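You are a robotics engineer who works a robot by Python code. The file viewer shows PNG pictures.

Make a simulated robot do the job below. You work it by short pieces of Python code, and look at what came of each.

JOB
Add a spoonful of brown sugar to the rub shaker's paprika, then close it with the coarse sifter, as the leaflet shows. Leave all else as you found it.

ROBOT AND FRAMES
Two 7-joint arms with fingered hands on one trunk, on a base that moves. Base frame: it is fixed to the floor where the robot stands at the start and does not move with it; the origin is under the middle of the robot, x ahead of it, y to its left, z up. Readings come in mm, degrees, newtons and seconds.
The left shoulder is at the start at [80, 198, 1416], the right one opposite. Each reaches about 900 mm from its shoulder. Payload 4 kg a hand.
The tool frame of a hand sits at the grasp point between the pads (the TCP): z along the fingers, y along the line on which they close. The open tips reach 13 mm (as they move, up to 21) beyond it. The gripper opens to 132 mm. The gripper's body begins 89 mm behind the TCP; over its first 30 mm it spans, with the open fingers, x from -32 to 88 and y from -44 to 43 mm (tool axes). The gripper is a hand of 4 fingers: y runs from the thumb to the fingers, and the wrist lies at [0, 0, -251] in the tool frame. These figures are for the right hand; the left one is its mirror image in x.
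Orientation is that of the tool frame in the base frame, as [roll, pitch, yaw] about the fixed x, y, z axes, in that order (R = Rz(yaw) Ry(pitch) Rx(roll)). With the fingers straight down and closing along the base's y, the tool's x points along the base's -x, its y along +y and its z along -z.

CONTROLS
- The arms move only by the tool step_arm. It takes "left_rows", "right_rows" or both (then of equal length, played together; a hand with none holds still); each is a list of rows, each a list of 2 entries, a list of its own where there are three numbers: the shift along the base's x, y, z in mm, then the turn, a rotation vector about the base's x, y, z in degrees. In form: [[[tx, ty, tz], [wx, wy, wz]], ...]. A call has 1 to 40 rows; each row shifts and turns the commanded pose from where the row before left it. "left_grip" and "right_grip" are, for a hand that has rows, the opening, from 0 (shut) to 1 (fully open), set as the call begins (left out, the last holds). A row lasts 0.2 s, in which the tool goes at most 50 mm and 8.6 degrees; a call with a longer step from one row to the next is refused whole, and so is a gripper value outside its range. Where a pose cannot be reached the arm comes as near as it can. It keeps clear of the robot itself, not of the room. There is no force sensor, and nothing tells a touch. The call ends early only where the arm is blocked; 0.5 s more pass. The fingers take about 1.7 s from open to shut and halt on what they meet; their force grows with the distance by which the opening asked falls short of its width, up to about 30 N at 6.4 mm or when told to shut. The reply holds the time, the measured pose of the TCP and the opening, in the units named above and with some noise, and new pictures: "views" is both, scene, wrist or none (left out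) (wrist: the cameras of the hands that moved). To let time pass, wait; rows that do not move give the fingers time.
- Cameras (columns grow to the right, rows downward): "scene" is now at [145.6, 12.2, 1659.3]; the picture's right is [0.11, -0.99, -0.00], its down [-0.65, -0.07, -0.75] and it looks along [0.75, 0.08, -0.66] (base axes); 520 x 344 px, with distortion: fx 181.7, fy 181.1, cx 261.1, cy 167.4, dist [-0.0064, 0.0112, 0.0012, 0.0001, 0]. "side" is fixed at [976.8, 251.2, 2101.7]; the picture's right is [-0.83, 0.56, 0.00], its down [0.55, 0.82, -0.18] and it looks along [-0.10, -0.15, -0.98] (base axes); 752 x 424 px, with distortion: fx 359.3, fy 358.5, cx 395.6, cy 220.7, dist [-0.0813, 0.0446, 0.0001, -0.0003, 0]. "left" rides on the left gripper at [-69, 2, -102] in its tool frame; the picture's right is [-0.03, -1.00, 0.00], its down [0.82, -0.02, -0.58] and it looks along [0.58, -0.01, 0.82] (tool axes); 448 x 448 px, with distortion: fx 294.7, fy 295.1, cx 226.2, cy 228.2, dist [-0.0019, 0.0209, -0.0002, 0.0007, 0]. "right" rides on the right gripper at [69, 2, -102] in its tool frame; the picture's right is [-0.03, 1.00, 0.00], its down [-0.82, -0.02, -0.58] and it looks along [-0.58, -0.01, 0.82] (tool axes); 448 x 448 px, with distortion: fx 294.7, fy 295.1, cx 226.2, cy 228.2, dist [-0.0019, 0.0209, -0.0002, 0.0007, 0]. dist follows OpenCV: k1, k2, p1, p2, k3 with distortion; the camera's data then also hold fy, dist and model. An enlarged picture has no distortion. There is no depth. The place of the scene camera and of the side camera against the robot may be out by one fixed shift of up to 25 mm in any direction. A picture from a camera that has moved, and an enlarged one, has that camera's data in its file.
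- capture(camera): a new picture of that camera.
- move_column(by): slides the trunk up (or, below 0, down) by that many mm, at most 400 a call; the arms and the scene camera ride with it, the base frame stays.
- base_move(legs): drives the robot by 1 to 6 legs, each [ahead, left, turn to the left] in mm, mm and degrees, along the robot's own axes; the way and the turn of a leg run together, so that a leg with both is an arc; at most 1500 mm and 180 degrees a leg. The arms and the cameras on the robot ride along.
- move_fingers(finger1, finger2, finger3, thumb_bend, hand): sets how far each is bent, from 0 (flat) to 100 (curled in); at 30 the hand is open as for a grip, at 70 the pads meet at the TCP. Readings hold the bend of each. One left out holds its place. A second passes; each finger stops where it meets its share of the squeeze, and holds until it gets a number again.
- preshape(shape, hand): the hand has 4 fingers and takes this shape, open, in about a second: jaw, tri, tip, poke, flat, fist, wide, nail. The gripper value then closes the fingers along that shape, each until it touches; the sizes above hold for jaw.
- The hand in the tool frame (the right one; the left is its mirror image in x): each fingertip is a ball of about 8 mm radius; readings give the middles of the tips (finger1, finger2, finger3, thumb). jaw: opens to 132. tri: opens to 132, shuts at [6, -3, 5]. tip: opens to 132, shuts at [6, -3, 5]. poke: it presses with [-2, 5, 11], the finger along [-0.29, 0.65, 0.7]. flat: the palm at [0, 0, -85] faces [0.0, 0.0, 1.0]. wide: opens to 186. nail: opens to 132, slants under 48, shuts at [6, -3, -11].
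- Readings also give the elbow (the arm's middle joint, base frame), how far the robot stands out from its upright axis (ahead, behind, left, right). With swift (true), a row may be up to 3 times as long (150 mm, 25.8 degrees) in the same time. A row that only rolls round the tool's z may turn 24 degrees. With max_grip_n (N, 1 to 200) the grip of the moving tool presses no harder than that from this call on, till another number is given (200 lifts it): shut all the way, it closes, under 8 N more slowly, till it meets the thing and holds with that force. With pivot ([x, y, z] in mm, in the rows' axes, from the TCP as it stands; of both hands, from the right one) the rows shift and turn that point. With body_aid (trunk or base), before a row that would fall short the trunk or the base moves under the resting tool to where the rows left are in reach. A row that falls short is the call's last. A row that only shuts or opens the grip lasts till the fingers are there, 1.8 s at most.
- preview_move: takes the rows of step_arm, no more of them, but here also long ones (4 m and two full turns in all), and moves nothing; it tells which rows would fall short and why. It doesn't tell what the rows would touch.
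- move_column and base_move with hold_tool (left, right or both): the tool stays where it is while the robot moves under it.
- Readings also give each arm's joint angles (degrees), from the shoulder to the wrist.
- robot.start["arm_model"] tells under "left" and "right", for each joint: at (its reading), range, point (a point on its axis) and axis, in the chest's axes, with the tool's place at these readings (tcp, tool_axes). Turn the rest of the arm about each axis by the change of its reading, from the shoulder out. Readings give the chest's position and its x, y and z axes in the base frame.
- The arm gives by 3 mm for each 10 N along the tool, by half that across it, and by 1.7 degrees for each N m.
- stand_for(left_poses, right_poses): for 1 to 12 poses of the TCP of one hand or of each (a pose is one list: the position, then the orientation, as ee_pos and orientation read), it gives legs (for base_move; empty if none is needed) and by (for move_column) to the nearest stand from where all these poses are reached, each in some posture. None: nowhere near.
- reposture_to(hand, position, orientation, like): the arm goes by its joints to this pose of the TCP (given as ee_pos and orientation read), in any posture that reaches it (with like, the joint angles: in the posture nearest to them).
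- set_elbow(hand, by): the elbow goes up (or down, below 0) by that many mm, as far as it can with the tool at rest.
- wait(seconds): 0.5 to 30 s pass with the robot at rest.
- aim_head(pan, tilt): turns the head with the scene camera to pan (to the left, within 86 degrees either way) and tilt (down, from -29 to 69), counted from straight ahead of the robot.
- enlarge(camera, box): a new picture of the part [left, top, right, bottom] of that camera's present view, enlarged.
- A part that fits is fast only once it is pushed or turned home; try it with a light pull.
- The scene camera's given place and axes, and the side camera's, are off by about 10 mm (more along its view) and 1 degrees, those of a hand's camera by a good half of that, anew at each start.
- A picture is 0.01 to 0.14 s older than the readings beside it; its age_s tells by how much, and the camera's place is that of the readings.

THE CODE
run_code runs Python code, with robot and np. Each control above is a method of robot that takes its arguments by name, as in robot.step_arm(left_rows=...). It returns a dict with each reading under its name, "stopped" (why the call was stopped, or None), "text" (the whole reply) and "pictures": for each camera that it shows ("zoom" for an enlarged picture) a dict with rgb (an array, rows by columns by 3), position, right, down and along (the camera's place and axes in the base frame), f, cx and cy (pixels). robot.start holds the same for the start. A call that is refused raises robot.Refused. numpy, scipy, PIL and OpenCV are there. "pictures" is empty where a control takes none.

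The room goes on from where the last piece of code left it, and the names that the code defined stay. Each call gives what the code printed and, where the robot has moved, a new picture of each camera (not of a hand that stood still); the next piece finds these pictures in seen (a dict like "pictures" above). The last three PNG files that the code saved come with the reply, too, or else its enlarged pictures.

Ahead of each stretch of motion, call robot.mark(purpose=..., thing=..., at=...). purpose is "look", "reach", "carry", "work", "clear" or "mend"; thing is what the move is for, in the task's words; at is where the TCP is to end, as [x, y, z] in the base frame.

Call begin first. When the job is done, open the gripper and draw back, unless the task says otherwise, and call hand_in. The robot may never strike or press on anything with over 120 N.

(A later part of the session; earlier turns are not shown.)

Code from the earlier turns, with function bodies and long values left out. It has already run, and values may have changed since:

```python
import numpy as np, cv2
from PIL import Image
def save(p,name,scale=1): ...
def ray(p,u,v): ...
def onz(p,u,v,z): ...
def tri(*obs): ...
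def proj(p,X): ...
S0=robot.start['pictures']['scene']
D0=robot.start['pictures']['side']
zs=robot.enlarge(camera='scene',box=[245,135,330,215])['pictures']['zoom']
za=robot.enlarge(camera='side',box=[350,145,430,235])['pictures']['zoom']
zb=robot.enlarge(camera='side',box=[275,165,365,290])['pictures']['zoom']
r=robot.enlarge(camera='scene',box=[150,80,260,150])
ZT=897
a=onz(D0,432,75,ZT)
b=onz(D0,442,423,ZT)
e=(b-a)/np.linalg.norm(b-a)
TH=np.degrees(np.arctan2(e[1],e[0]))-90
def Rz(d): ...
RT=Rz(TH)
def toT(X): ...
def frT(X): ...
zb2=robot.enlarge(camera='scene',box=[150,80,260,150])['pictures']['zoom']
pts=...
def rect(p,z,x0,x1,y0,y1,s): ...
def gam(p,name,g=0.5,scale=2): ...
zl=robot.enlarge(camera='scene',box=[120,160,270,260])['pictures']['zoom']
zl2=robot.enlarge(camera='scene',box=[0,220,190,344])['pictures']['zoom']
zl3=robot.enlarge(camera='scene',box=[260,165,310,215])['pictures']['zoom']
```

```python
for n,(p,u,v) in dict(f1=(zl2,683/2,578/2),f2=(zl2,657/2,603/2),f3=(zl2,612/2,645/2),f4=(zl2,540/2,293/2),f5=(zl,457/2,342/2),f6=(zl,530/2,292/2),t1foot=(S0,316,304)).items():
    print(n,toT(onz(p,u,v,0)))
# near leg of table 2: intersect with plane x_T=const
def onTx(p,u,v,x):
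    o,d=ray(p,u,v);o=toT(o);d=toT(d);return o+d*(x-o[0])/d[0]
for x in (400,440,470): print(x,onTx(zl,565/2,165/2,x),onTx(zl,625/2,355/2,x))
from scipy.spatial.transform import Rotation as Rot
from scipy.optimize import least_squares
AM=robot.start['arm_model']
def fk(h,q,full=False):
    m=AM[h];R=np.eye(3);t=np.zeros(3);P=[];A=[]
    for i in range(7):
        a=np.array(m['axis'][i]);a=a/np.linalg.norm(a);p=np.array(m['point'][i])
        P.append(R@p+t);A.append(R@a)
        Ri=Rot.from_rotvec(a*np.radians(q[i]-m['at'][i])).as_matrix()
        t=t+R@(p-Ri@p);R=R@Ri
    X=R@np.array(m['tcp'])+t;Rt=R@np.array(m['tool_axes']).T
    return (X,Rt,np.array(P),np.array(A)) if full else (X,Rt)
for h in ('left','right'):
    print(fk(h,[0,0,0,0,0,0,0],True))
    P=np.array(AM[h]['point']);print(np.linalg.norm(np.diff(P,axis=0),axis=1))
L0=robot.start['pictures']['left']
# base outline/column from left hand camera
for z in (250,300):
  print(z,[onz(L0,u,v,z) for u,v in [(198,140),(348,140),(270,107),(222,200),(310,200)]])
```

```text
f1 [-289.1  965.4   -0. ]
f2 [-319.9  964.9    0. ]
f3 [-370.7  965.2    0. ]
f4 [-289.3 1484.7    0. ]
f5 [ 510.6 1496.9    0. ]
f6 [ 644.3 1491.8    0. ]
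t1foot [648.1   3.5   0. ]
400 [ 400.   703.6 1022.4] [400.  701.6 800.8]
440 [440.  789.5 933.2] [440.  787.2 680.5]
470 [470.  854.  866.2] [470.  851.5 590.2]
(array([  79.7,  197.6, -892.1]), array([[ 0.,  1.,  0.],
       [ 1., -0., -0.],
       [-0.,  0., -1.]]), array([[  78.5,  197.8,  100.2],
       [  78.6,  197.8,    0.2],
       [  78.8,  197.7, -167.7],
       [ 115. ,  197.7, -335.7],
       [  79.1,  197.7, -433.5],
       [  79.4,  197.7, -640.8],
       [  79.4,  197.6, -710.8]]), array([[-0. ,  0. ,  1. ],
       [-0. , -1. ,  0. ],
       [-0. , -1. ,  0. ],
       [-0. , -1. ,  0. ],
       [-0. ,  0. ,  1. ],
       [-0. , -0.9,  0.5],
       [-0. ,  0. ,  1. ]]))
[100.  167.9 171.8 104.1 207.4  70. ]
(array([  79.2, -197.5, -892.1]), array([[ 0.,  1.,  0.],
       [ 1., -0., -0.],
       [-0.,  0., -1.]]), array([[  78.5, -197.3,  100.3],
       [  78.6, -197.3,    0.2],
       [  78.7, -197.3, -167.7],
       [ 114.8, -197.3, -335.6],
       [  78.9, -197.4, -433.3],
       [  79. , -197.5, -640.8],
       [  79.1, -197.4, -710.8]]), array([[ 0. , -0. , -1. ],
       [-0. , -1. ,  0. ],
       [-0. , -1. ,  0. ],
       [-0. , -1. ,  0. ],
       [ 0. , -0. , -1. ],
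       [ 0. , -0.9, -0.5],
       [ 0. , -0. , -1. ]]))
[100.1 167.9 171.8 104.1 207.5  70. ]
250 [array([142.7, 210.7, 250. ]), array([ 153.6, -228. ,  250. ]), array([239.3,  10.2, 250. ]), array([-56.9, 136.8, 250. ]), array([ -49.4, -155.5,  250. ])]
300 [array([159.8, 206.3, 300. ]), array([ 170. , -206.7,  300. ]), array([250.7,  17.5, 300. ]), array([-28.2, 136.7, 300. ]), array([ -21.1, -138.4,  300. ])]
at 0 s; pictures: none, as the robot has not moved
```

```python
def chestpose(stand,z=1415.6):
    return np.array([stand[0],stand[1],z]),Rz(stand[2])   # in T frame
def ik(h,X,R,ch,q0,j3=None,w3=0.02):
    c,Rc=ch; Xl=Rc.T@(np.array(X,float)-c); Rl=Rc.T@R
    lo,hi=np.array(AM[h]['range']).T
    def f(q):
        x,r=fk(h,q)
        e=np.r_[x-Xl,200*Rot.from_matrix(r@Rl.T).as_rotvec()]
        return np.r_[e,w3*((q[2]-q[3]+8) if j3 is None else (q[2]-j3))]
    s=least_squares(f,np.clip(q0,lo+2.1,hi-2.1),bounds=(lo+2,hi-2),max_nfev=60)
    return s.x,np.linalg.norm(f(s.x)[:6])
B0=np.array([590,599,897.]);BU=np.array([145,0,246.]);BV=np.array([0,406,0.])
def dboard(P):
    Q=P-B0;u=np.clip(Q@BU/(BU@BU),0,1);v=np.clip(Q@BV/(BV@BV),0,1)
    return np.linalg.norm(Q-u[:,None]*BU-v[:,None]*BV,axis=1)
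def spheres(h,q,ch):
    c,Rc=ch;X,R,P,A=fk(h,q,True);S=[]
    def seg(a,b,r,n=6):
        for t in np.linspace(0,1,n): S.append(np.r_[c+Rc@(a+(b-a)*t),r])
    seg(P[1],P[2],65);seg(P[2],P[3],60);seg(P[3],P[4],55,4);seg(P[4],P[5],52,8);seg(P[5],X-R[:,2]*110,48)
    sx=1 if h=='right' else -1
    seg(X+R@[69*sx,0,-102],X+R@[69*sx,0,-115],26,2)
    seg(X-R[:,2]*100,X-R[:,2]*40,42,3)
    return np.array(S)
def clear(h,q,ch):
    S=spheres(h,q,ch)
    return round(float((dboard(S[:,:3])-S[:,3]).min())),round(float((1085-S[:,0]-S[:,3]).min()))
def Rdown(az):
    # tool x along azimuth az, z down
    x=np.array([np.cos(np.radians(az)),np.sin(np.radians(az)),0]);z=np.array([0,0,-1.]);return np.stack([x,np.cross(z,x),z],1)
def rv(axis,deg): 
    a=np.array(axis,float);return Rot.from_rotvec(a/np.linalg.norm(a)*np.radians(deg)).as_matrix()
qL=np.array([-12.6,0,40,40,120,100,40.])
for stand in [(400,620,0),(360,620,0),(420,560,15),(400,600,15),(380,600,-10),(400,520,0)]:
    ch=chestpose(stand);print(stand)
    for n,X,R in [('spoon',(963,588,900),Rdown(74)),('red',(1010,974,915),Rdown(20)),('bowl',(800,1130,990),rv([-np.sin(1.1),np.cos(1.1),0],35)@Rdown(63)),('shaker',(677,375,1010),Rdown(-40))]:
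        q,e=ik('left',X,R,ch,qL);q2,e2=ik('left',X,R,ch,q,j3=-24)
        print('  ',n,q,round(e,1),clear('left',q,ch),'| up',q2[1:4],round(e2,1),clear('left',q2,ch))
r=robot.preview_move(left_rows=[[[0,0,200],[0,0,0]]]);print(r['text'],r.keys())
```

```text
(400, 620, 0)
   spoon [-25.4  26.6  26.9  34.9 145.7 107.4 155.1] 0.0 (-26, 70) | up [ 48.7 -24.   68.9] 0.0 (-43, 70)
   red [ 16.4  32.4  24.   32.  145.8 107.2  59.5] 0.0 (2, 23) | up [ 53.  -24.   64.1] 0.0 (-20, 23)
   bowl [ 48.8  44.7  22.7  16.3 116.7 162.   33.6] 0.0 (66, 168) | up [44.7 22.7 16.3] 0.0 (66, 168)
   shaker [-65.9   9.4  46.7  54.7 123.2 143.9  59. ] 0.0 (93, 356) | up [22.9 15.5 79.1] 0.0 (83, 356)
(360, 620, 0)
   spoon [-23.7  43.3  14.7  22.7 150.6  96.9 158.2] 0.0 (3, 70) | up [ 59.6 -24.   49.1] 0.0 (-11, 70)
   red [ 15.3  56.7   5.4  13.4 153.4  90.1  68.1] 0.0 (54, 23) | up [ 68.4 -24.   34.6] 0.0 (40, 23)
   bowl [ 46.   70.2 -11.8  18.6 135.  141.8  52.4] 3.0 (92, 171) | up [ 70.4 -12.2  18.9] 3.0 (92, 171)
   shaker [-61.7  14.3  43.5  51.5 125.5 140.8  57.1] 0.0 (108, 356) | up [ 45.4 -23.9  95.5] 0.0 (96, 356)
(420, 560, 15)
   spoon [-34.5  32.   23.1  31.1 147.3 104.3 150.7] 0.0 (-19, 70) | up [ 52.2 -24.   62.7] 0.0 (-39, 70)
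   red [  4.7  67.2 -11.7  18.5 154.4  87.5  64.7] 2.1 (62, 26) | up [ 67.4 -12.2  18.9] 2.1 (61, 26)
   bowl [ 34.3  71.5 -12.1  18.8 136.3 137.4  52.4] 21.0 (81, 188) | up [ 71.5 -12.1  18.8] 21.0 (81, 188)
   shaker [-74.6   2.5  51.   59.  120.  147.8  49.6] 0.0 (109, 356) | up [10.9 31.8 74.9] 0.0 (101, 356)
(400, 600, 15)
   spoon [-37.5  51.3   8.5  16.5 153.   91.2 159.5] 0.0 (16, 70) | up [ 64.6 -24.   39.3] 0.0 (4, 70)
   red [  0.5  67.4 -12.   18.7 154.8  86.5  69.3] 6.3 (55, 33) | up [ 67.4 -12.1  18.8] 6.3 (54, 33)
   bowl [ 30.5  70.8 -12.   18.8 137.3 139.1  55.1] 11.5 (91, 179) | up [ 70.9 -12.1  18.8] 11.5 (91, 179)
   shaker [-75.   14.7  43.3  51.3 125.6 140.6  55.6] 0.0 (114, 356) | up [ 45.5 -23.8  95.1] 0.0 (101, 356)
(380, 600, -10)
   spoon [-12.3  17.4  33.2  41.2 143.3 112.3 149.6] 0.0 (-42, 70) | up [ 42.7 -24.   79.2] 0.0 (-43, 70)
   red [ 30.4  32.   24.2  32.2 145.7 107.4  55.3] 0.0 (3, 23) | up [ 52.8 -24.   64.5] 0.0 (-19, 23)
   bowl [ 62.   66.1  -0.5   9.  132.5 140.2  47.2] 0.0 (90, 168) | up [ 77.8 -24.   21.1] 0.0 (89, 168)
   shaker [-55.5  -1.   53.2  61.2 118.6 149.6  54. ] 0.0 (90, 356) | up [ 5.9 37.7 74. ] 0.0 (84, 356)
(400, 520, 0)
   spoon [-15.   14.9  34.9  42.9 142.7 113.4 141.7] 0.0 (-45, 70) | up [ 41.1 -24.   81.8] 0.0 (-49, 70)
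   red [ 25.8  53.5   8.   16.  152.3  92.6  56.6] 0.0 (54, 23) | up [ 66.5 -24.   38.4] 0.0 (41, 23)
   bowl [ 54.5  72.3 -12.1  18.8 135.  134.8  48.9] 33.7 (72, 196) | up [ 72.3 -12.1  18.8] 33.7 (72, 196)
   shaker [-59.9 -14.4  60.8  68.8 114.3 154.6  44.2] 0.0 (103, 356) | up [-10.9  53.6  74.8] 0.0 (100, 356)
left hand would fall short: row 1 (row 1: joint 3, 6 at its end (1 is at the shoulder); short by 127.0 mm and 0.0 degrees; no clear posture reaches the last pose from here; it does with the base -200.0 mm ahead and 0.0 to the left; it does with the tool turned by [0.0, -30.0, 0.0] degrees about the base axes; with body_aid the robot looks for a place from which the rows are in reach)
left fingertips at the last pose, as now bent (base frame): [[382.0, 208.0, 1197.0], [346.0, 208.0, 1197.0], [346.0, 60.0, 1197.0], [382.0, 60.0, 1197.0]] dict_keys(['stopped', 'text', 'left hand would fall short', 'left fingertips at the last pose, as now bent (base frame)', 'pictures'])
at 0 s; pictures: scene, side
```

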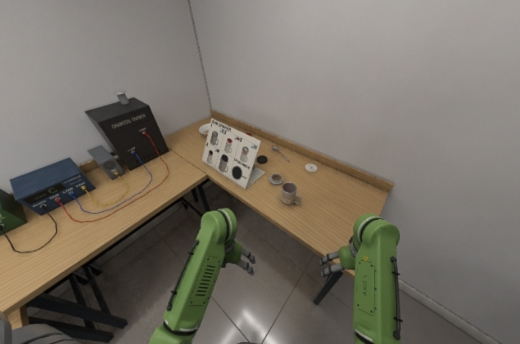

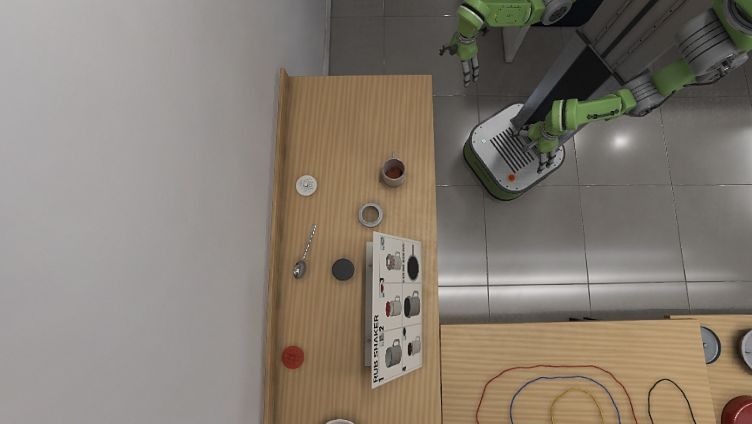

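```python
st=robot.start
def chain(h,r):
    c=np.array(r['chest position']);Rc=np.array(r['chest axes']).T
    X,R,P,A=fk(h,r[h+'_joint angles'],True)
    return c+P@Rc.T,c+Rc@X,A@Rc.T
def overlay(p,r,name,scale=2,g=0.7):
    im=(255*(p['rgb']/255.)**g).astype(np.uint8);im=cv2.resize(im,None,fx=scale,fy=scale,interpolation=cv2.INTER_CUBIC)
    for h in ('left','right'):
        P,X,A=chain(h,r);Q=np.vstack([P[1:],X])
        ok=(Q-p['position'])@p['along']>30
        uv=(proj(p,Q)+.5)*scale-.5
        for i in range(len(Q)):
            if not ok[i]: continue
            d=np.linalg.norm(Q[i]-p['position']);dz=(Q[i]-p['position'])@p['along']
            cv2.circle(im,tuple(int(a) for a in uv[i]),int(50*p['f']/dz*scale),(255,0,0),1)
            if i and ok[i-1]: cv2.line(im,tuple(int(a) for a in uv[i-1]),tuple(int(a) for a in uv[i]),(255,255,0),1)
    Image.fromarray(im).save(name)
za_=robot.enlarge(camera='side',box=[430,0,752,180])['pictures']['zoom'];overlay(za_,st,'a.png')
zs_=robot.enlarge(camera='scene',box=[130,180,420,344])['pictures']['zoom'];overlay(zs_,st,'b.png')
```

```text
at 0 s; pictures: a.png, b.png
```

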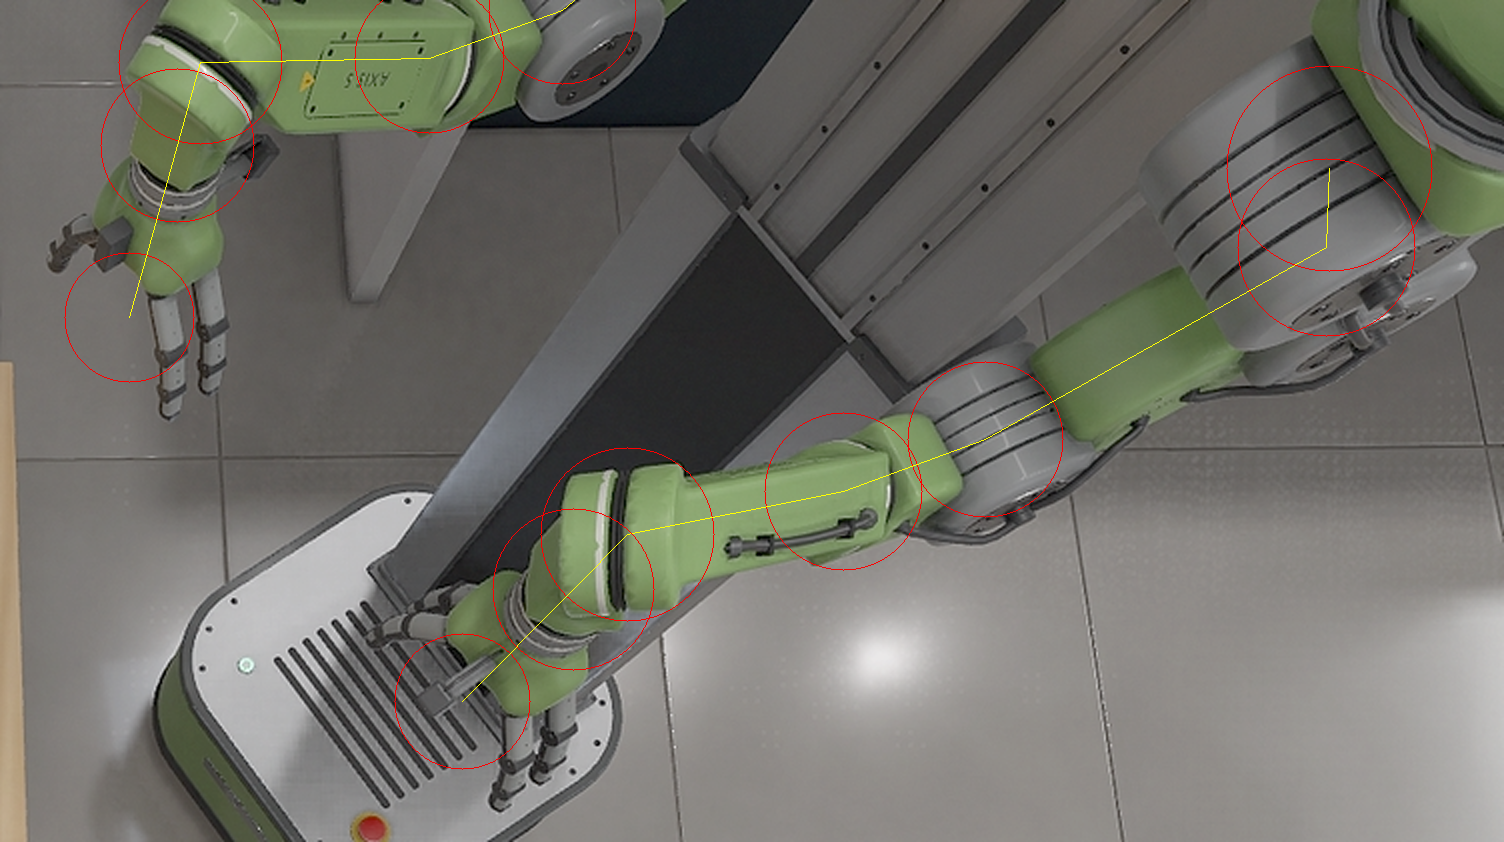

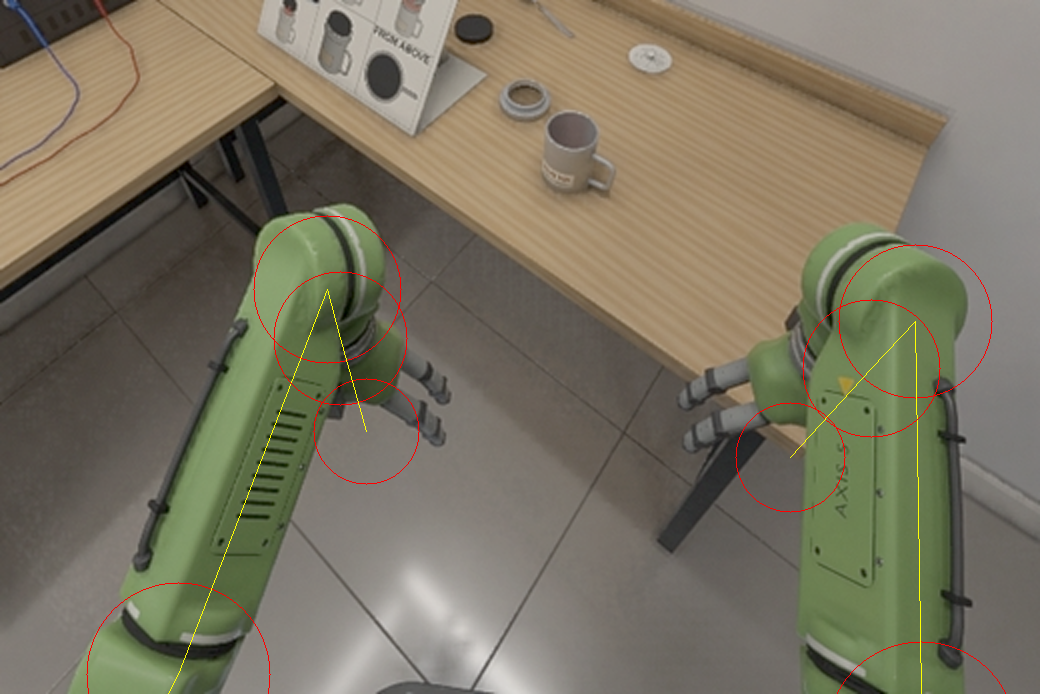

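```python
from scipy.spatial.transform import Slerp
last=robot.start
def meas(h,r=None):
    r=r or last
    return toT(r[h+'_ee_pos']), RT.T@Rot.from_euler('xyz',r[h+'_orientation'],degrees=True).as_matrix()
CMD={h:meas(h) for h in ('left','right')}
def chest(r=None):
    r=r or last
    return toT(r['chest position']), RT.T@np.array(r['chest axes']).T
def upd(r):
    global last
    last=r;return r
def show(r=None,hs=('left','right')):
    r=r or last
    print('t',r['t'],'stopped',r['stopped'],'base',toT(list(r['robot x, y, heading'][:2])+[0])[:2],round(r['robot x, y, heading'][2]-TH,1),'chest z',r['chest position'][2])
    for h in hs:
        X,R=meas(h,r);print(h,'T',X,'err',X-CMD[h][0],'rot err',np.degrees(Rot.from_matrix(R@CMD[h][1].T).as_rotvec()),'w',r[h+'_gripper_width'],'q',r[h+'_joint angles'],'clear',clear(h,r[h+'_joint angles'],chest(r)))
def sample(fn,n,ease=True):
    t=np.arange(1,n+1)/n
    if ease:
        a=min(0.3,3/n) if ease is True else ease
        v=1/(1-a)
        t=np.where(t<a,v*t*t/(2*a),np.where(t>1-a,1-v*(1-t)**2/(2*a),v*(t-a/2)))
    return [fn(float(min(1,s))) for s in t]
def line(p0,p1,rotvec=None):
    w=Rot.from_matrix(p1[1]@p0[1].T).as_rotvec() if rotvec is None else np.radians(rotvec)
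    return lambda s:(np.array(p0[0])+(np.array(p1[0])-np.array(p0[0]))*s,Rot.from_rotvec(w*s).as_matrix()@p0[1])
def rows_of(p0,poses):
    rows=[];X,R=p0
    for X1,R1 in poses:
        rows.append([[float(a) for a in RT@(np.array(X1)-X)],[float(a) for a in RT@np.degrees(Rot.from_matrix(R1@R.T).as_rotvec())]]);X,R=np.array(X1,float),R1
    return rows
def stats(rows): return len(rows),round(max(np.linalg.norm(r[0]) for r in rows),1),round(max(np.linalg.norm(r[1]) for r in rows),1)
def prev(**k):
    a={h+'_rows':rows_of(CMD[h],p) for h,p in k.items()}
    print([stats(v) for v in a.values()]);print(robot.preview_move(**a)['text'])
def go(left=None,right=None,**k):
    a={}
    for h,p in (('left',left),('right',right)):
        if p is not None: a[h+'_rows']=rows_of(CMD[h],p)
    r=upd(robot.step_arm(**a,**k))
    for h,p in (('left',left),('right',right)):
        if p is not None: CMD[h]=(np.array(p[-1][0],float),p[-1][1])
    if r['stopped'] or 'short' in r['text']: print(r['text'])
    return r
def mark(purpose,thing,atT): robot.mark(purpose=purpose,thing=thing,at=[float(round(a,1)) for a in frT(atT)])
def simulate(h,poses,ch=None,q=None,every=3):
    ch=ch or chest();q=np.array(last[h+'_joint angles'] if q is None else q,float)
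    for i,(X,R) in enumerate(poses):
        q,e=ik(h,X,R,ch,q)
        if i%every==0 or i==len(poses)-1: print(i,np.array(X),q,round(e,1),clear(h,q,ch))
    return q
H0=0.2-TH
RB=Rz(H0);OB=toT([1.7,-1.7,0])
LH=(OB+RB@[545,-10,1205],RB@Rdown(70))
RH=(OB+RB@[330,-440,1080],RB@Rdown(-90))
def lf(s):
    X,R=line(CMD['left'],LH)(s)
    X[2]=CMD['left'][0][2]+(LH[0][2]-CMD['left'][0][2])*s**1.5
    w=Rot.from_matrix(LH[1]@(Rz(250)@CMD['left'][1]).T).as_rotvec()
    return X,Rot.from_rotvec(w*s).as_matrix()@Rz(250*s)@CMD['left'][1]
pl=sample(lf,34);pr=sample(line(CMD['right'],RH),34)
simulate('left',pl,every=6);simulate('right',pr,every=8)
prev(left=pl,right=pr)
```

```text
0 [ 231.7  313.  1002.1] [ -12.7  -44.3   74.5   82.5  119.7  148.  -136.2] 0.0 (415, 771)
6 [ 271.5  309.6 1017.2] [-15.7 -32.5  70.5  78.5 110.4 158.8 -99.4] 0.0 (410, 761)
12 [ 316.1  305.8 1047.9] [-18.3 -24.7  77.6  64.5 107.5 162.  -51.4] 0.0 (401, 716)
18 [ 360.8  302.1 1088.1] [-20.4 -14.7  85.1  47.  107.6 162.   -0.8] 0.0 (391, 671)
24 [ 405.5  298.3 1136. ] [-22.1   0.5  87.7  29.3 107.6 162.   49.3] 0.0 (383, 627)
30 [ 450.2  294.5 1190.4] [-23.5  20.4  83.1  14.1 107.6 162.   99.2] 0.0 (378, 583)
33 [ 461.4  293.5 1205. ] [-23.9  25.9  80.5  11.1 107.6 162.  111.6] 0.0 (377, 572)
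0 [ 459.6    2.3 1003.1] [  9.9 -39.   72.3  80.3 117.6 150.7  17.3] 0.0 (583, 573)
8 [ 474.2  -41.9 1021.4] [ 18.5 -38.6  73.7  81.7 110.1 159.2 -20.1] 0.0 (625, 559)
16 [ 490.1  -90.1 1041.3] [ 27.8 -39.9  80.8  76.7 107.5 162.  -55.3] 0.0 (670, 543)
24 [ 506.1 -138.3 1061.3] [ 36.4 -39.3  88.5  68.4 107.5 162.  -87.2] 0.0 (716, 527)
32 [ 520.7 -182.5 1079.6] [  43.5  -35.6   93.    60.5  107.6  162.  -115.7] 1.5 (758, 501)
33 [ 521.  -183.5 1080. ] [  43.7  -35.4   93.    60.4  107.6  162.  -116.3] 1.6 (759, 500)
[(34, np.float64(12.1), np.float64(8.1)), (34, np.float64(6.8), np.float64(2.9))]
every row is in reach
left fingertips at the last pose, as now bent (base frame): [[610.0, -51.0, 1200.0], [622.0, -17.0, 1200.0], [483.0, 33.0, 1201.0], [471.0, -1.0, 1201.0]]
right fingertips at the last pose, as now bent (base frame): [[257.0, -458.0, 1075.0], [257.0, -422.0, 1075.0], [405.0, -422.0, 1075.0], [405.0, -458.0, 1075.0]]
at 0 s; pictures: scene, side
```

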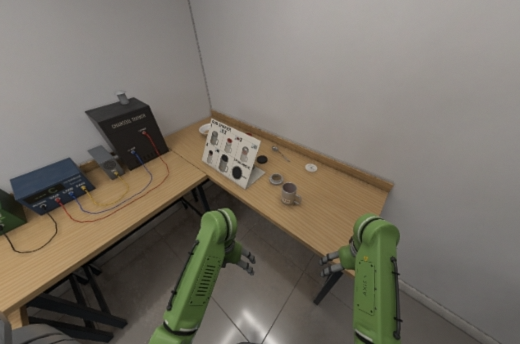

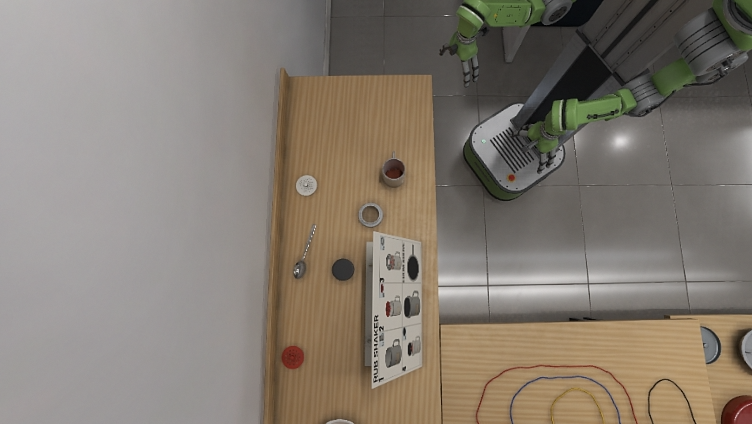

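```python
LH=(OB+RB@[570,-10,1205],RB@rv([0.4,1,0],-14)@Rdown(70))
RH=(OB+RB@[390,-450,1055],RB@rv([0.6,1,0],-10)@Rdown(-90))
def lf(s):
    X,R=line(CMD['left'],LH)(s)
    X[2]=CMD['left'][0][2]+(LH[0][2]-CMD['left'][0][2])*s**1.3
    w=Rot.from_matrix(LH[1]@(Rz(250)@CMD['left'][1]).T).as_rotvec()
    return X,Rot.from_rotvec(w*s).as_matrix()@Rz(250*s)@CMD['left'][1]
pl=sample(lf,34);pr=sample(line(CMD['right'],RH),34)
simulate('left',pl,every=8);simulate('right',pr,every=11)
print(stats(rows_of(CMD['left'],pl)))
t=robot.preview_move(left_rows=rows_of(CMD['left'],pl),right_rows=rows_of(CMD['right'],pr))['text'];print(t)
if 'every row is in reach' in t:
    mark('reach','spoon',[963,588,900])
    go(left=pl,right=pr,left_grip=0.3);show()
```

```text
0 [ 231.9  313.1 1002.2] [ -12.7  -44.3   74.6   82.6  119.8  147.9 -136.1] 0.0 (415, 771)
8 [ 291.4  311.7 1034.1] [-16.1 -30.2  70.8  78.8 112.3 157.1 -81.2] 0.0 (410, 752)
16 [ 356.3  310.2 1084.4] [-18.9 -17.1  73.2  68.3 107.9 162.  -18.2] 0.0 (390, 691)
24 [ 421.3  308.8 1143.6] [-21.2  -1.4  73.6  55.9 107.7 162.   48.5] 0.0 (374, 629)
32 [ 480.8  307.4 1203.6] [-22.9  17.   66.6  47.9 107.2 162.  109.1] 0.0 (362, 572)
33 [ 482.2  307.4 1205. ] [-22.9  17.5  66.3  47.8 107.2 162.  110.5] 0.0 (362, 570)
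0 [ 459.9    2.4 1003. ] [  9.9 -38.9  72.3  80.3 117.6 150.6  17.4] 0.0 (583, 573)
11 [ 499.   -51.5 1020.4] [ 19.4 -35.8  72.3  80.3 114.5 151.2 -23.8] 0.0 (628, 544)
22 [ 540.6 -108.9 1039. ] [ 30.3 -30.3  71.1  79.1 117.5 148.3 -64. ] 0.0 (679, 507)
33 [ 576.5 -158.5 1055. ] [ 39.7 -22.1  68.2  76.2 121.9 147.5 -98.9] 0.0 (725, 462)
(34, np.float64(11.6), np.float64(8.1))
every row is in reach
left fingertips at the last pose, as now bent (base frame): [[634.0, -50.0, 1218.0], [646.0, -17.0, 1218.0], [511.0, 32.0, 1183.0], [499.0, -2.0, 1183.0]]
right fingertips at the last pose, as now bent (base frame): [[320.0, -469.0, 1040.0], [320.0, -433.0, 1037.0], [466.0, -431.0, 1059.0], [466.0, -467.0, 1063.0]]
t 7.9 stopped None base [ 2.4 -0.5] 33.7 chest z 1432.5
left T [ 481.   308.4 1205.2] err [-1.2  1.   0.2] rot err [0.  0.1 0.1] w 39.3 q [-22.9, 12.1, 73.7, 41.8, 117.7, 150.2, 121.0] clear (364, 573)
right T [ 574.9 -160.1 1056. ] err [-1.6 -1.6  1. ] rot err [0.1 0.2 0.2] w 131.9 q [40.1, -30.4, 79.1, 66.8, 132.0, 133.9, -89.5] clear (727, 465)
at 8 s; pictures: scene, right, left, side
```

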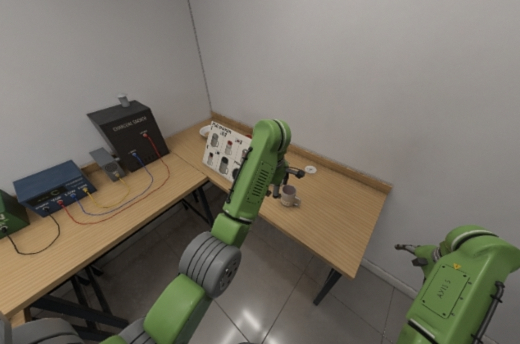

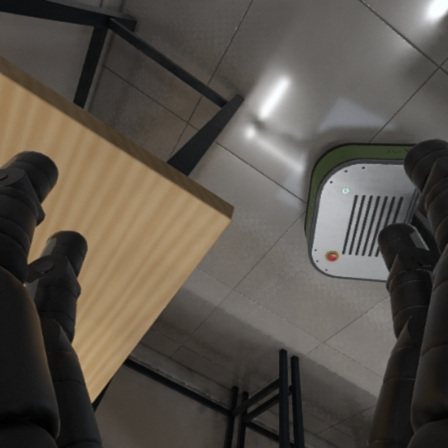

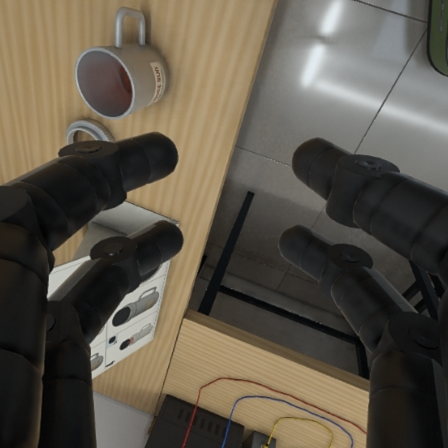

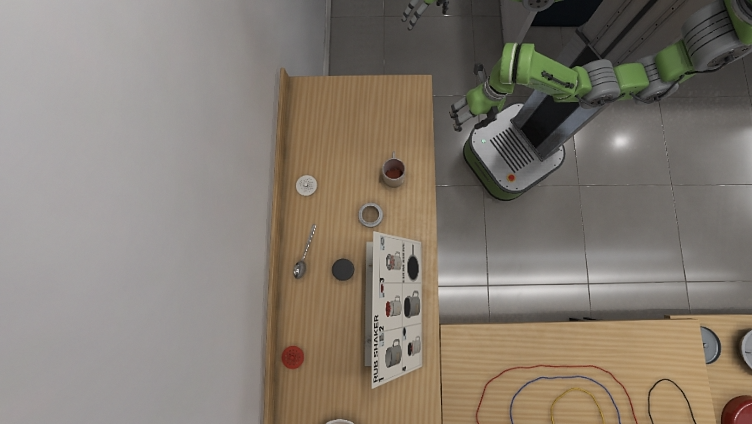

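```python
P1=dict(seen);R1=last
L1=P1['left'];Rr1=P1['right']
save(L1,'a.png',2.5)
zl1=robot.enlarge(camera='left',box=[55,0,195,140])['pictures']['zoom'];save(zl1,'b.png',2)
save(Rr1,'c.png',2)
print('foot',toT(onz(L1,250,192,0)))
print('t2corner',toT(tri((L1,183,318),(D0,441,325))[0]),tri((L1,183,318),(D0,441,325))[1])
print('corner',toT(tri((Rr1,231,220),(robot.start['pictures']['right'],129,161))[0]),tri((Rr1,231,220),(robot.start['pictures']['right'],129,161))[1])
```

```text
foot [486.4 950.3   0. ]
t2corner [526.  876.9 863.7] [1.1, 1.1]
corner [535.4 -51.1 850.4] [0.5, 0.5]
at 8 s; pictures: a.png, b.png, c.png
```

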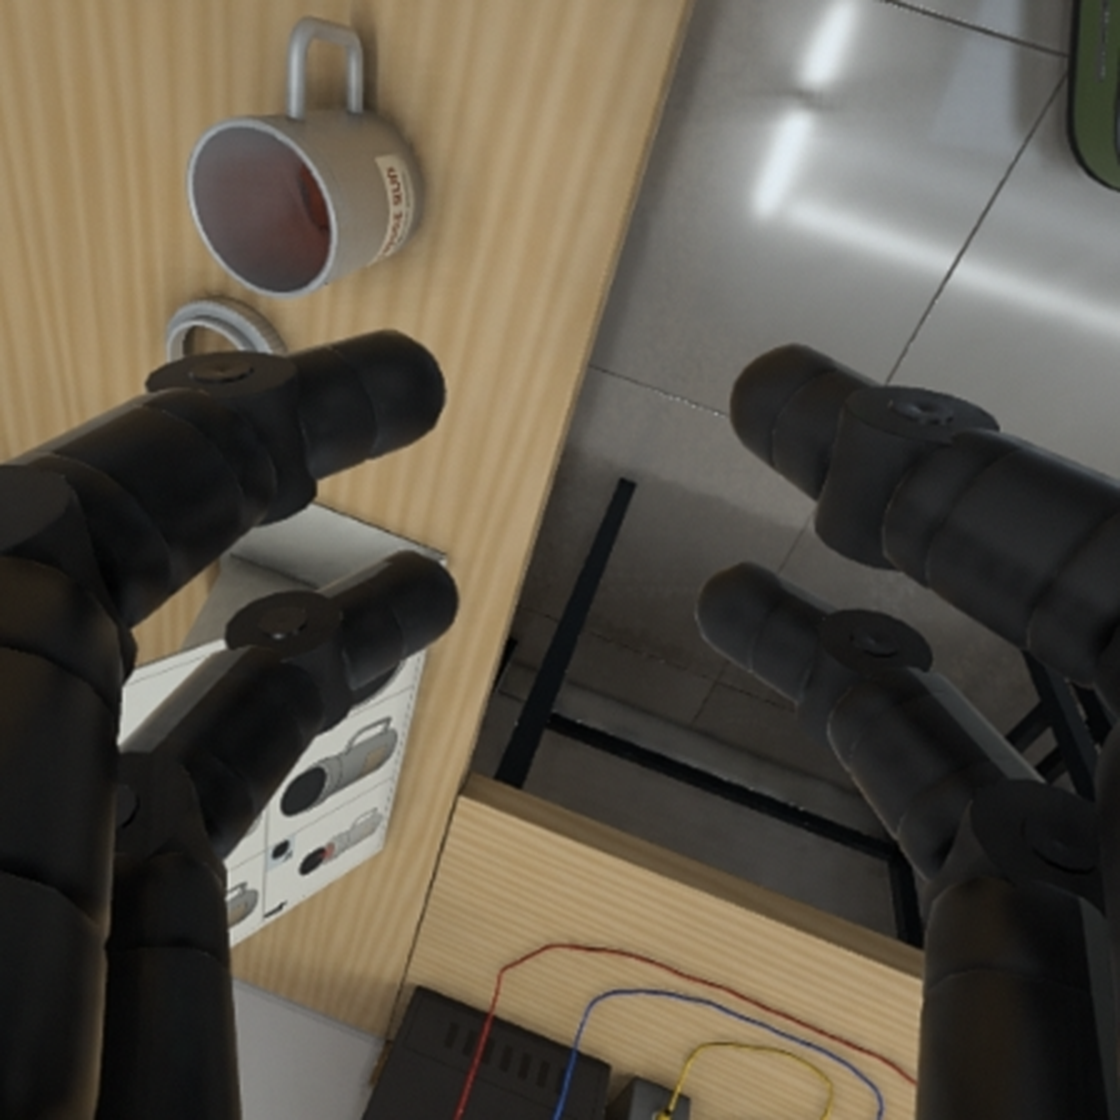

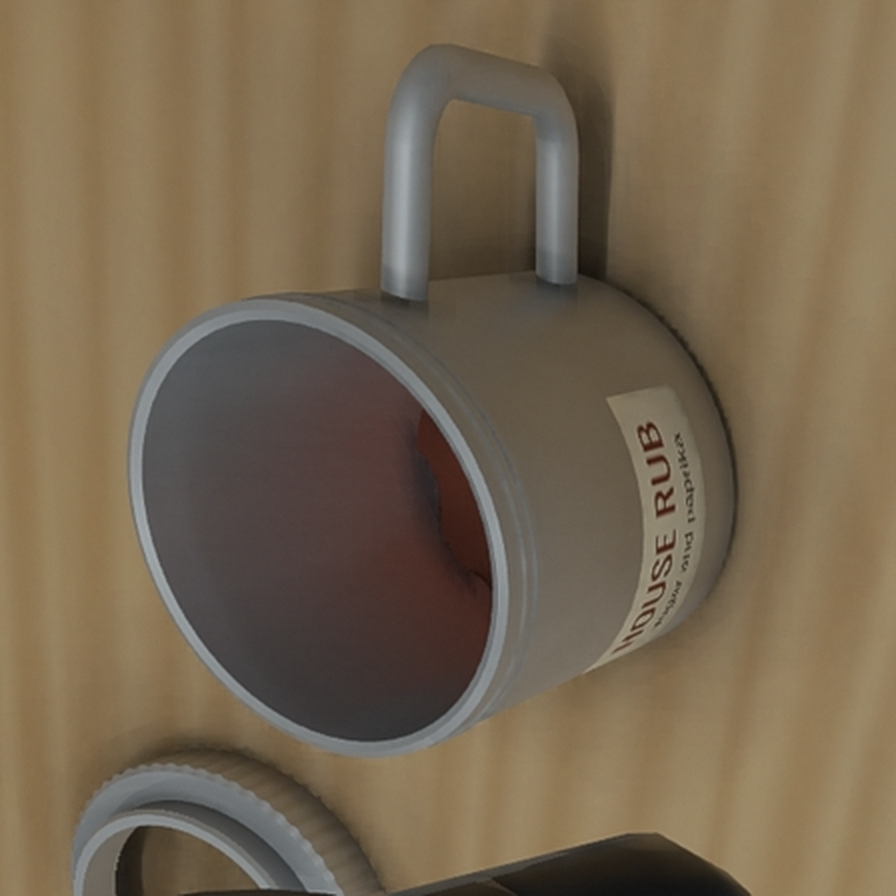

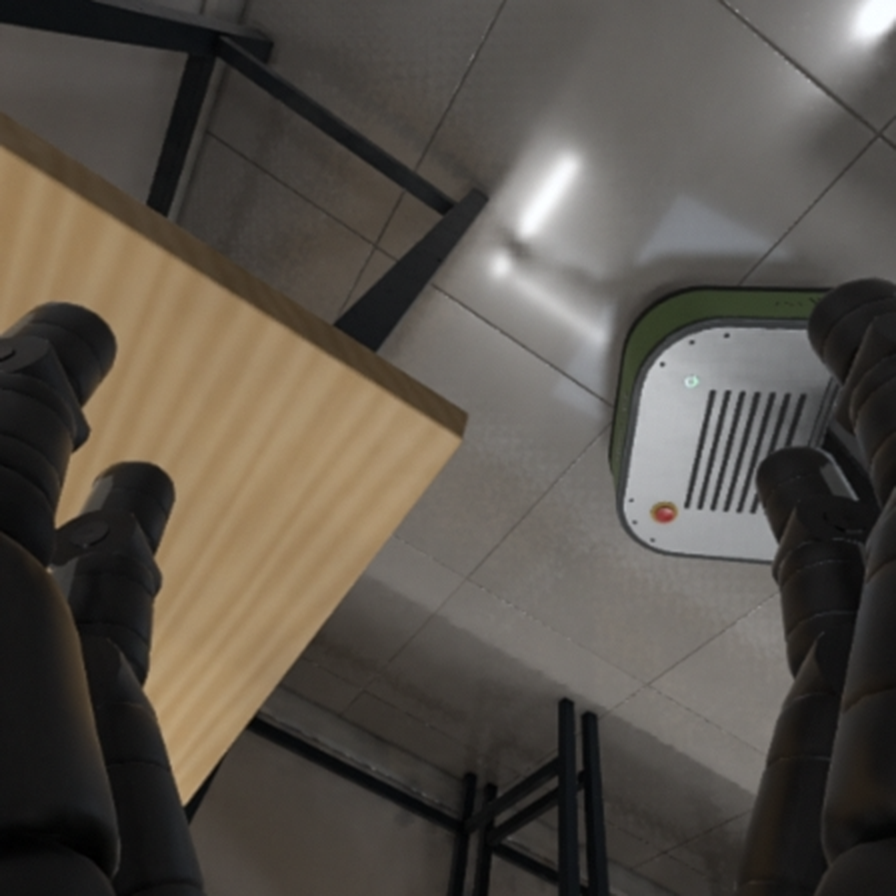

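```python
def base():
    b=last['robot x, y, heading'];return np.r_[toT([b[0],b[1],0])[:2],b[2]-TH]
def leg(frm,to):
    d=Rz(frm[2]).T@np.r_[np.array(to[:2])-frm[:2],0];t=to[2]-frm[2]
    k=1/np.sinc(np.radians(t)/2/np.pi)
    v=Rz(-t/2)@d*k
    return [float(v[0]),float(v[1]),float(t)]
def drive(to,**k):
    lg=leg(base(),to);print('leg',np.array(lg))
    r=upd(robot.base_move(legs=[lg],**k))
    for h in CMD: CMD[h]=meas(h)
    if r['stopped']: print(r['text'])
    return r
mark('reach','spoon',[963,588,870])
r=drive((260,420,0));show();print(r['text'])
```

```text
leg [373.8 332.5 -33.7]
t 11.5 stopped None base [258.2 413.2] -0.3 chest z 1433.5
left T [ 831.4  398.4 1207. ] err [0. 0. 0.] rot err [0. 0. 0.] w 39.3 q [-22.9, 12.3, 74.1, 41.3, 117.3, 150.6, 120.7] clear (187, 221)
right T [ 648.8  -40.9 1056.9] err [0. 0. 0.] rot err [0. 0. 0.] w 131.9 q [40.0, -30.5, 79.7, 66.7, 131.6, 134.5, -89.9] clear (481, 400)
t: 11.5
left_ee_pos: [913.2, -126.5, 1207.0]
left_orientation: [166.2, 0.4, 36.3]
left_gripper_width: 39.3
left_shape: jaw
left_bend: [58.0, 58.0, 58.0, 58.0]
left_fingertips: [[-18.2, 27.4, 5.5], [16.9, 28.6, 5.2], [18.4, -28.1, 4.9], [-18.2, -28.4, 4.6]]
left_joint angles: [-22.9, 12.3, 74.1, 41.3, 117.3, 150.6, 120.7]
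left_elbow: [732.5, 143.3, 1297.7]
right_ee_pos: [518.5, -392.2, 1056.9]
right_orientation: [-171.5, -5.1, -123.9]
right_gripper_width: 131.9
right_shape: jaw
right_bend: [30.0, 30.0, 30.0, 30.0]
right_fingertips: [[17.7, 74.1, 5.5], [-17.9, 74.7, 5.7], [-17.3, -73.8, 5.5], [17.9, -74.2, 4.8]]
right_joint angles: [40.0, -30.5, 79.7, 66.7, 131.6, 134.5, -89.9]
right_elbow: [419.1, -72.2, 1207.3]
trunk travel left (down, up): [-842.0, -2.0]
robot x, y, heading: [443.4, 202.1, -33.8]
stands out: [631.0, 275.0, 286.0, 532.0]
chest position: [446.0, 195.5, 1433.5]
chest axes: [[0.8299, -0.558, -0.0028], [0.558, 0.8299, 0.0005], [0.002, -0.002, 1.0]]
head pan, tilt: [6.3, 41.0]
at 11 s; pictures: scene, right, left, side
```

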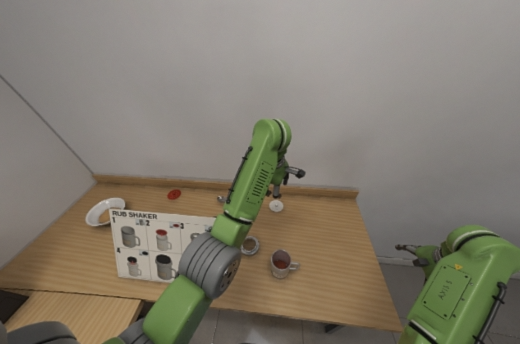

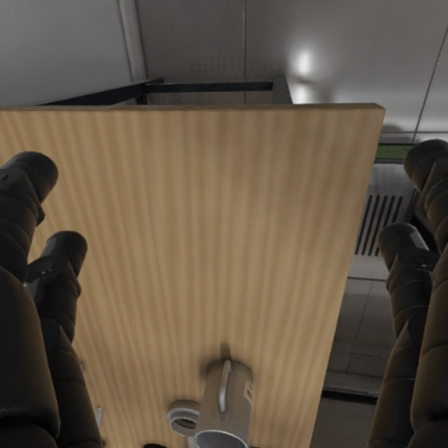

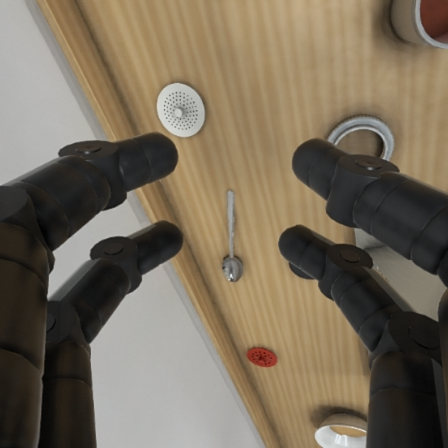

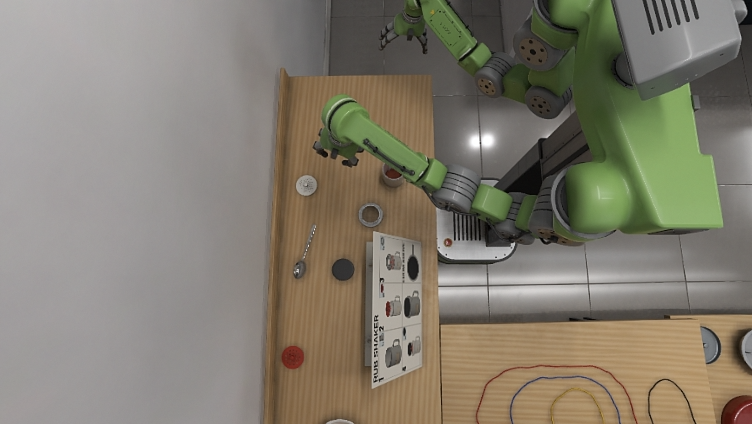

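```python
P2=dict(seen);R2=last
def zoom(cam,box): return robot.enlarge(camera=cam,box=[float(b) for b in box])['pictures']['zoom']
zl2a=zoom('left',[180,175,290,290]);save(zl2a,'a.png',2)
zs2a=zoom('scene',[75,165,205,252]);save(zs2a,'b.png',2.5)
zs2b=zoom('scene',[230,185,350,290]);save(zs2b,'c.png',2.5)
zl2b=zoom('left',[140,70,220,150]);zl2c=zoom('left',[240,330,370,448]);zl2d=zoom('left',[310,0,448,170])
zr2a=zoom('right',[150,340,270,448])
zs2c=zoom('scene',[75,185,145,235])
```

```text
at 11 s; pictures: a.png, b.png, c.png
```

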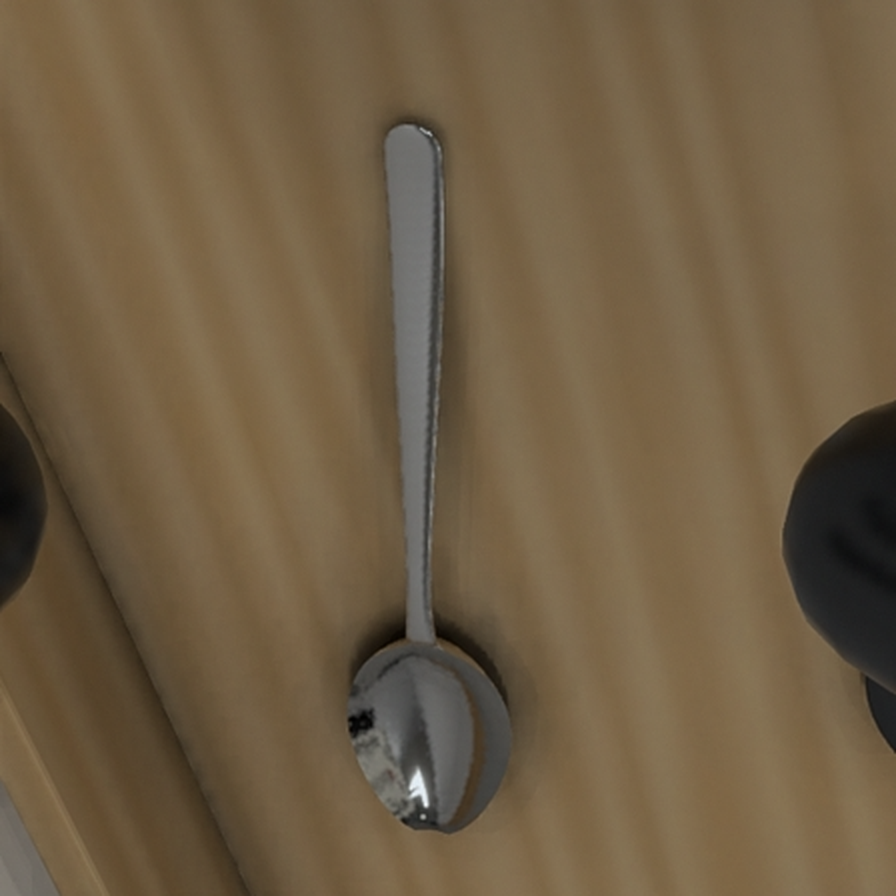

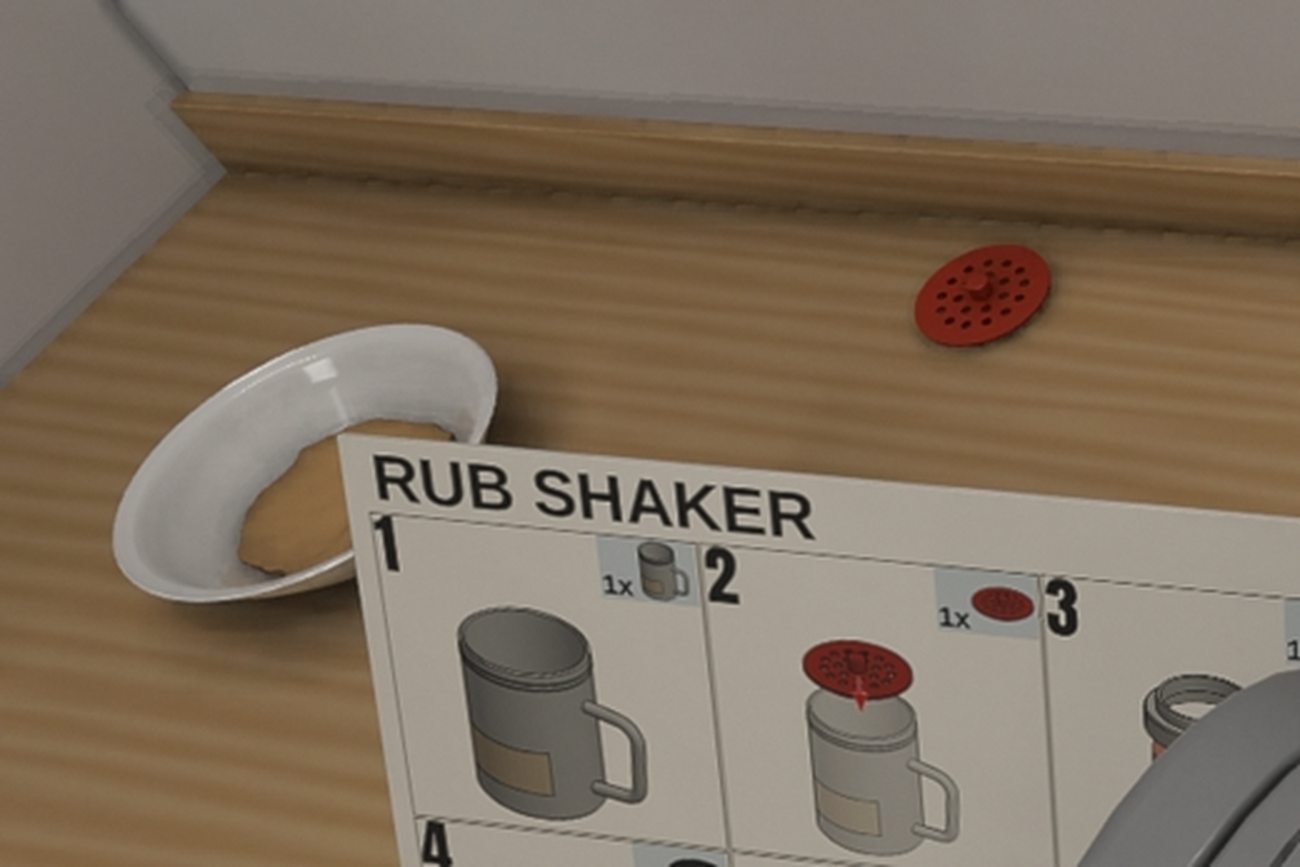

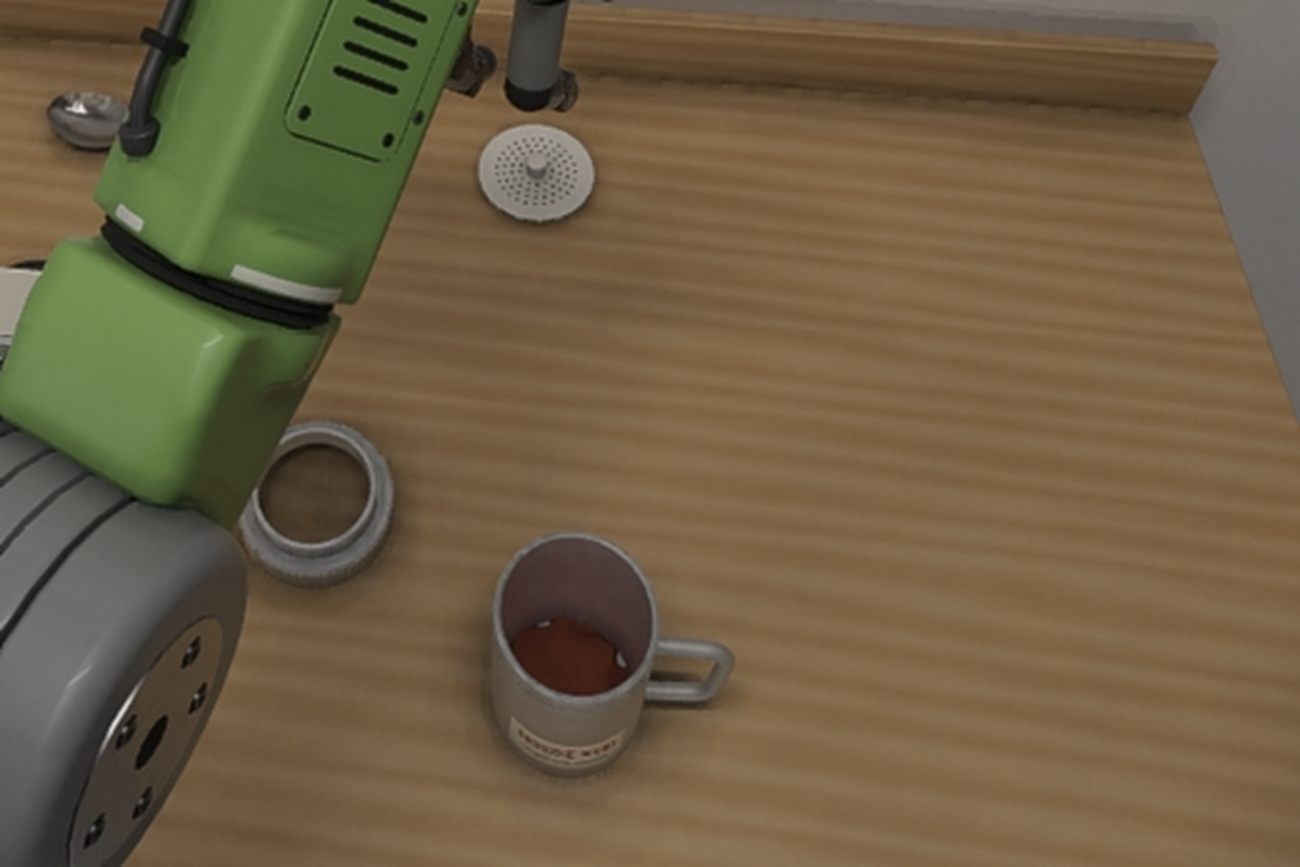

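```python
save(zl2c,'a.png',2);save(zs2c,'b.png',2);save(zr2a,'c.png',2)
```

```text
at 11 s; pictures: a.png, b.png, c.png
```

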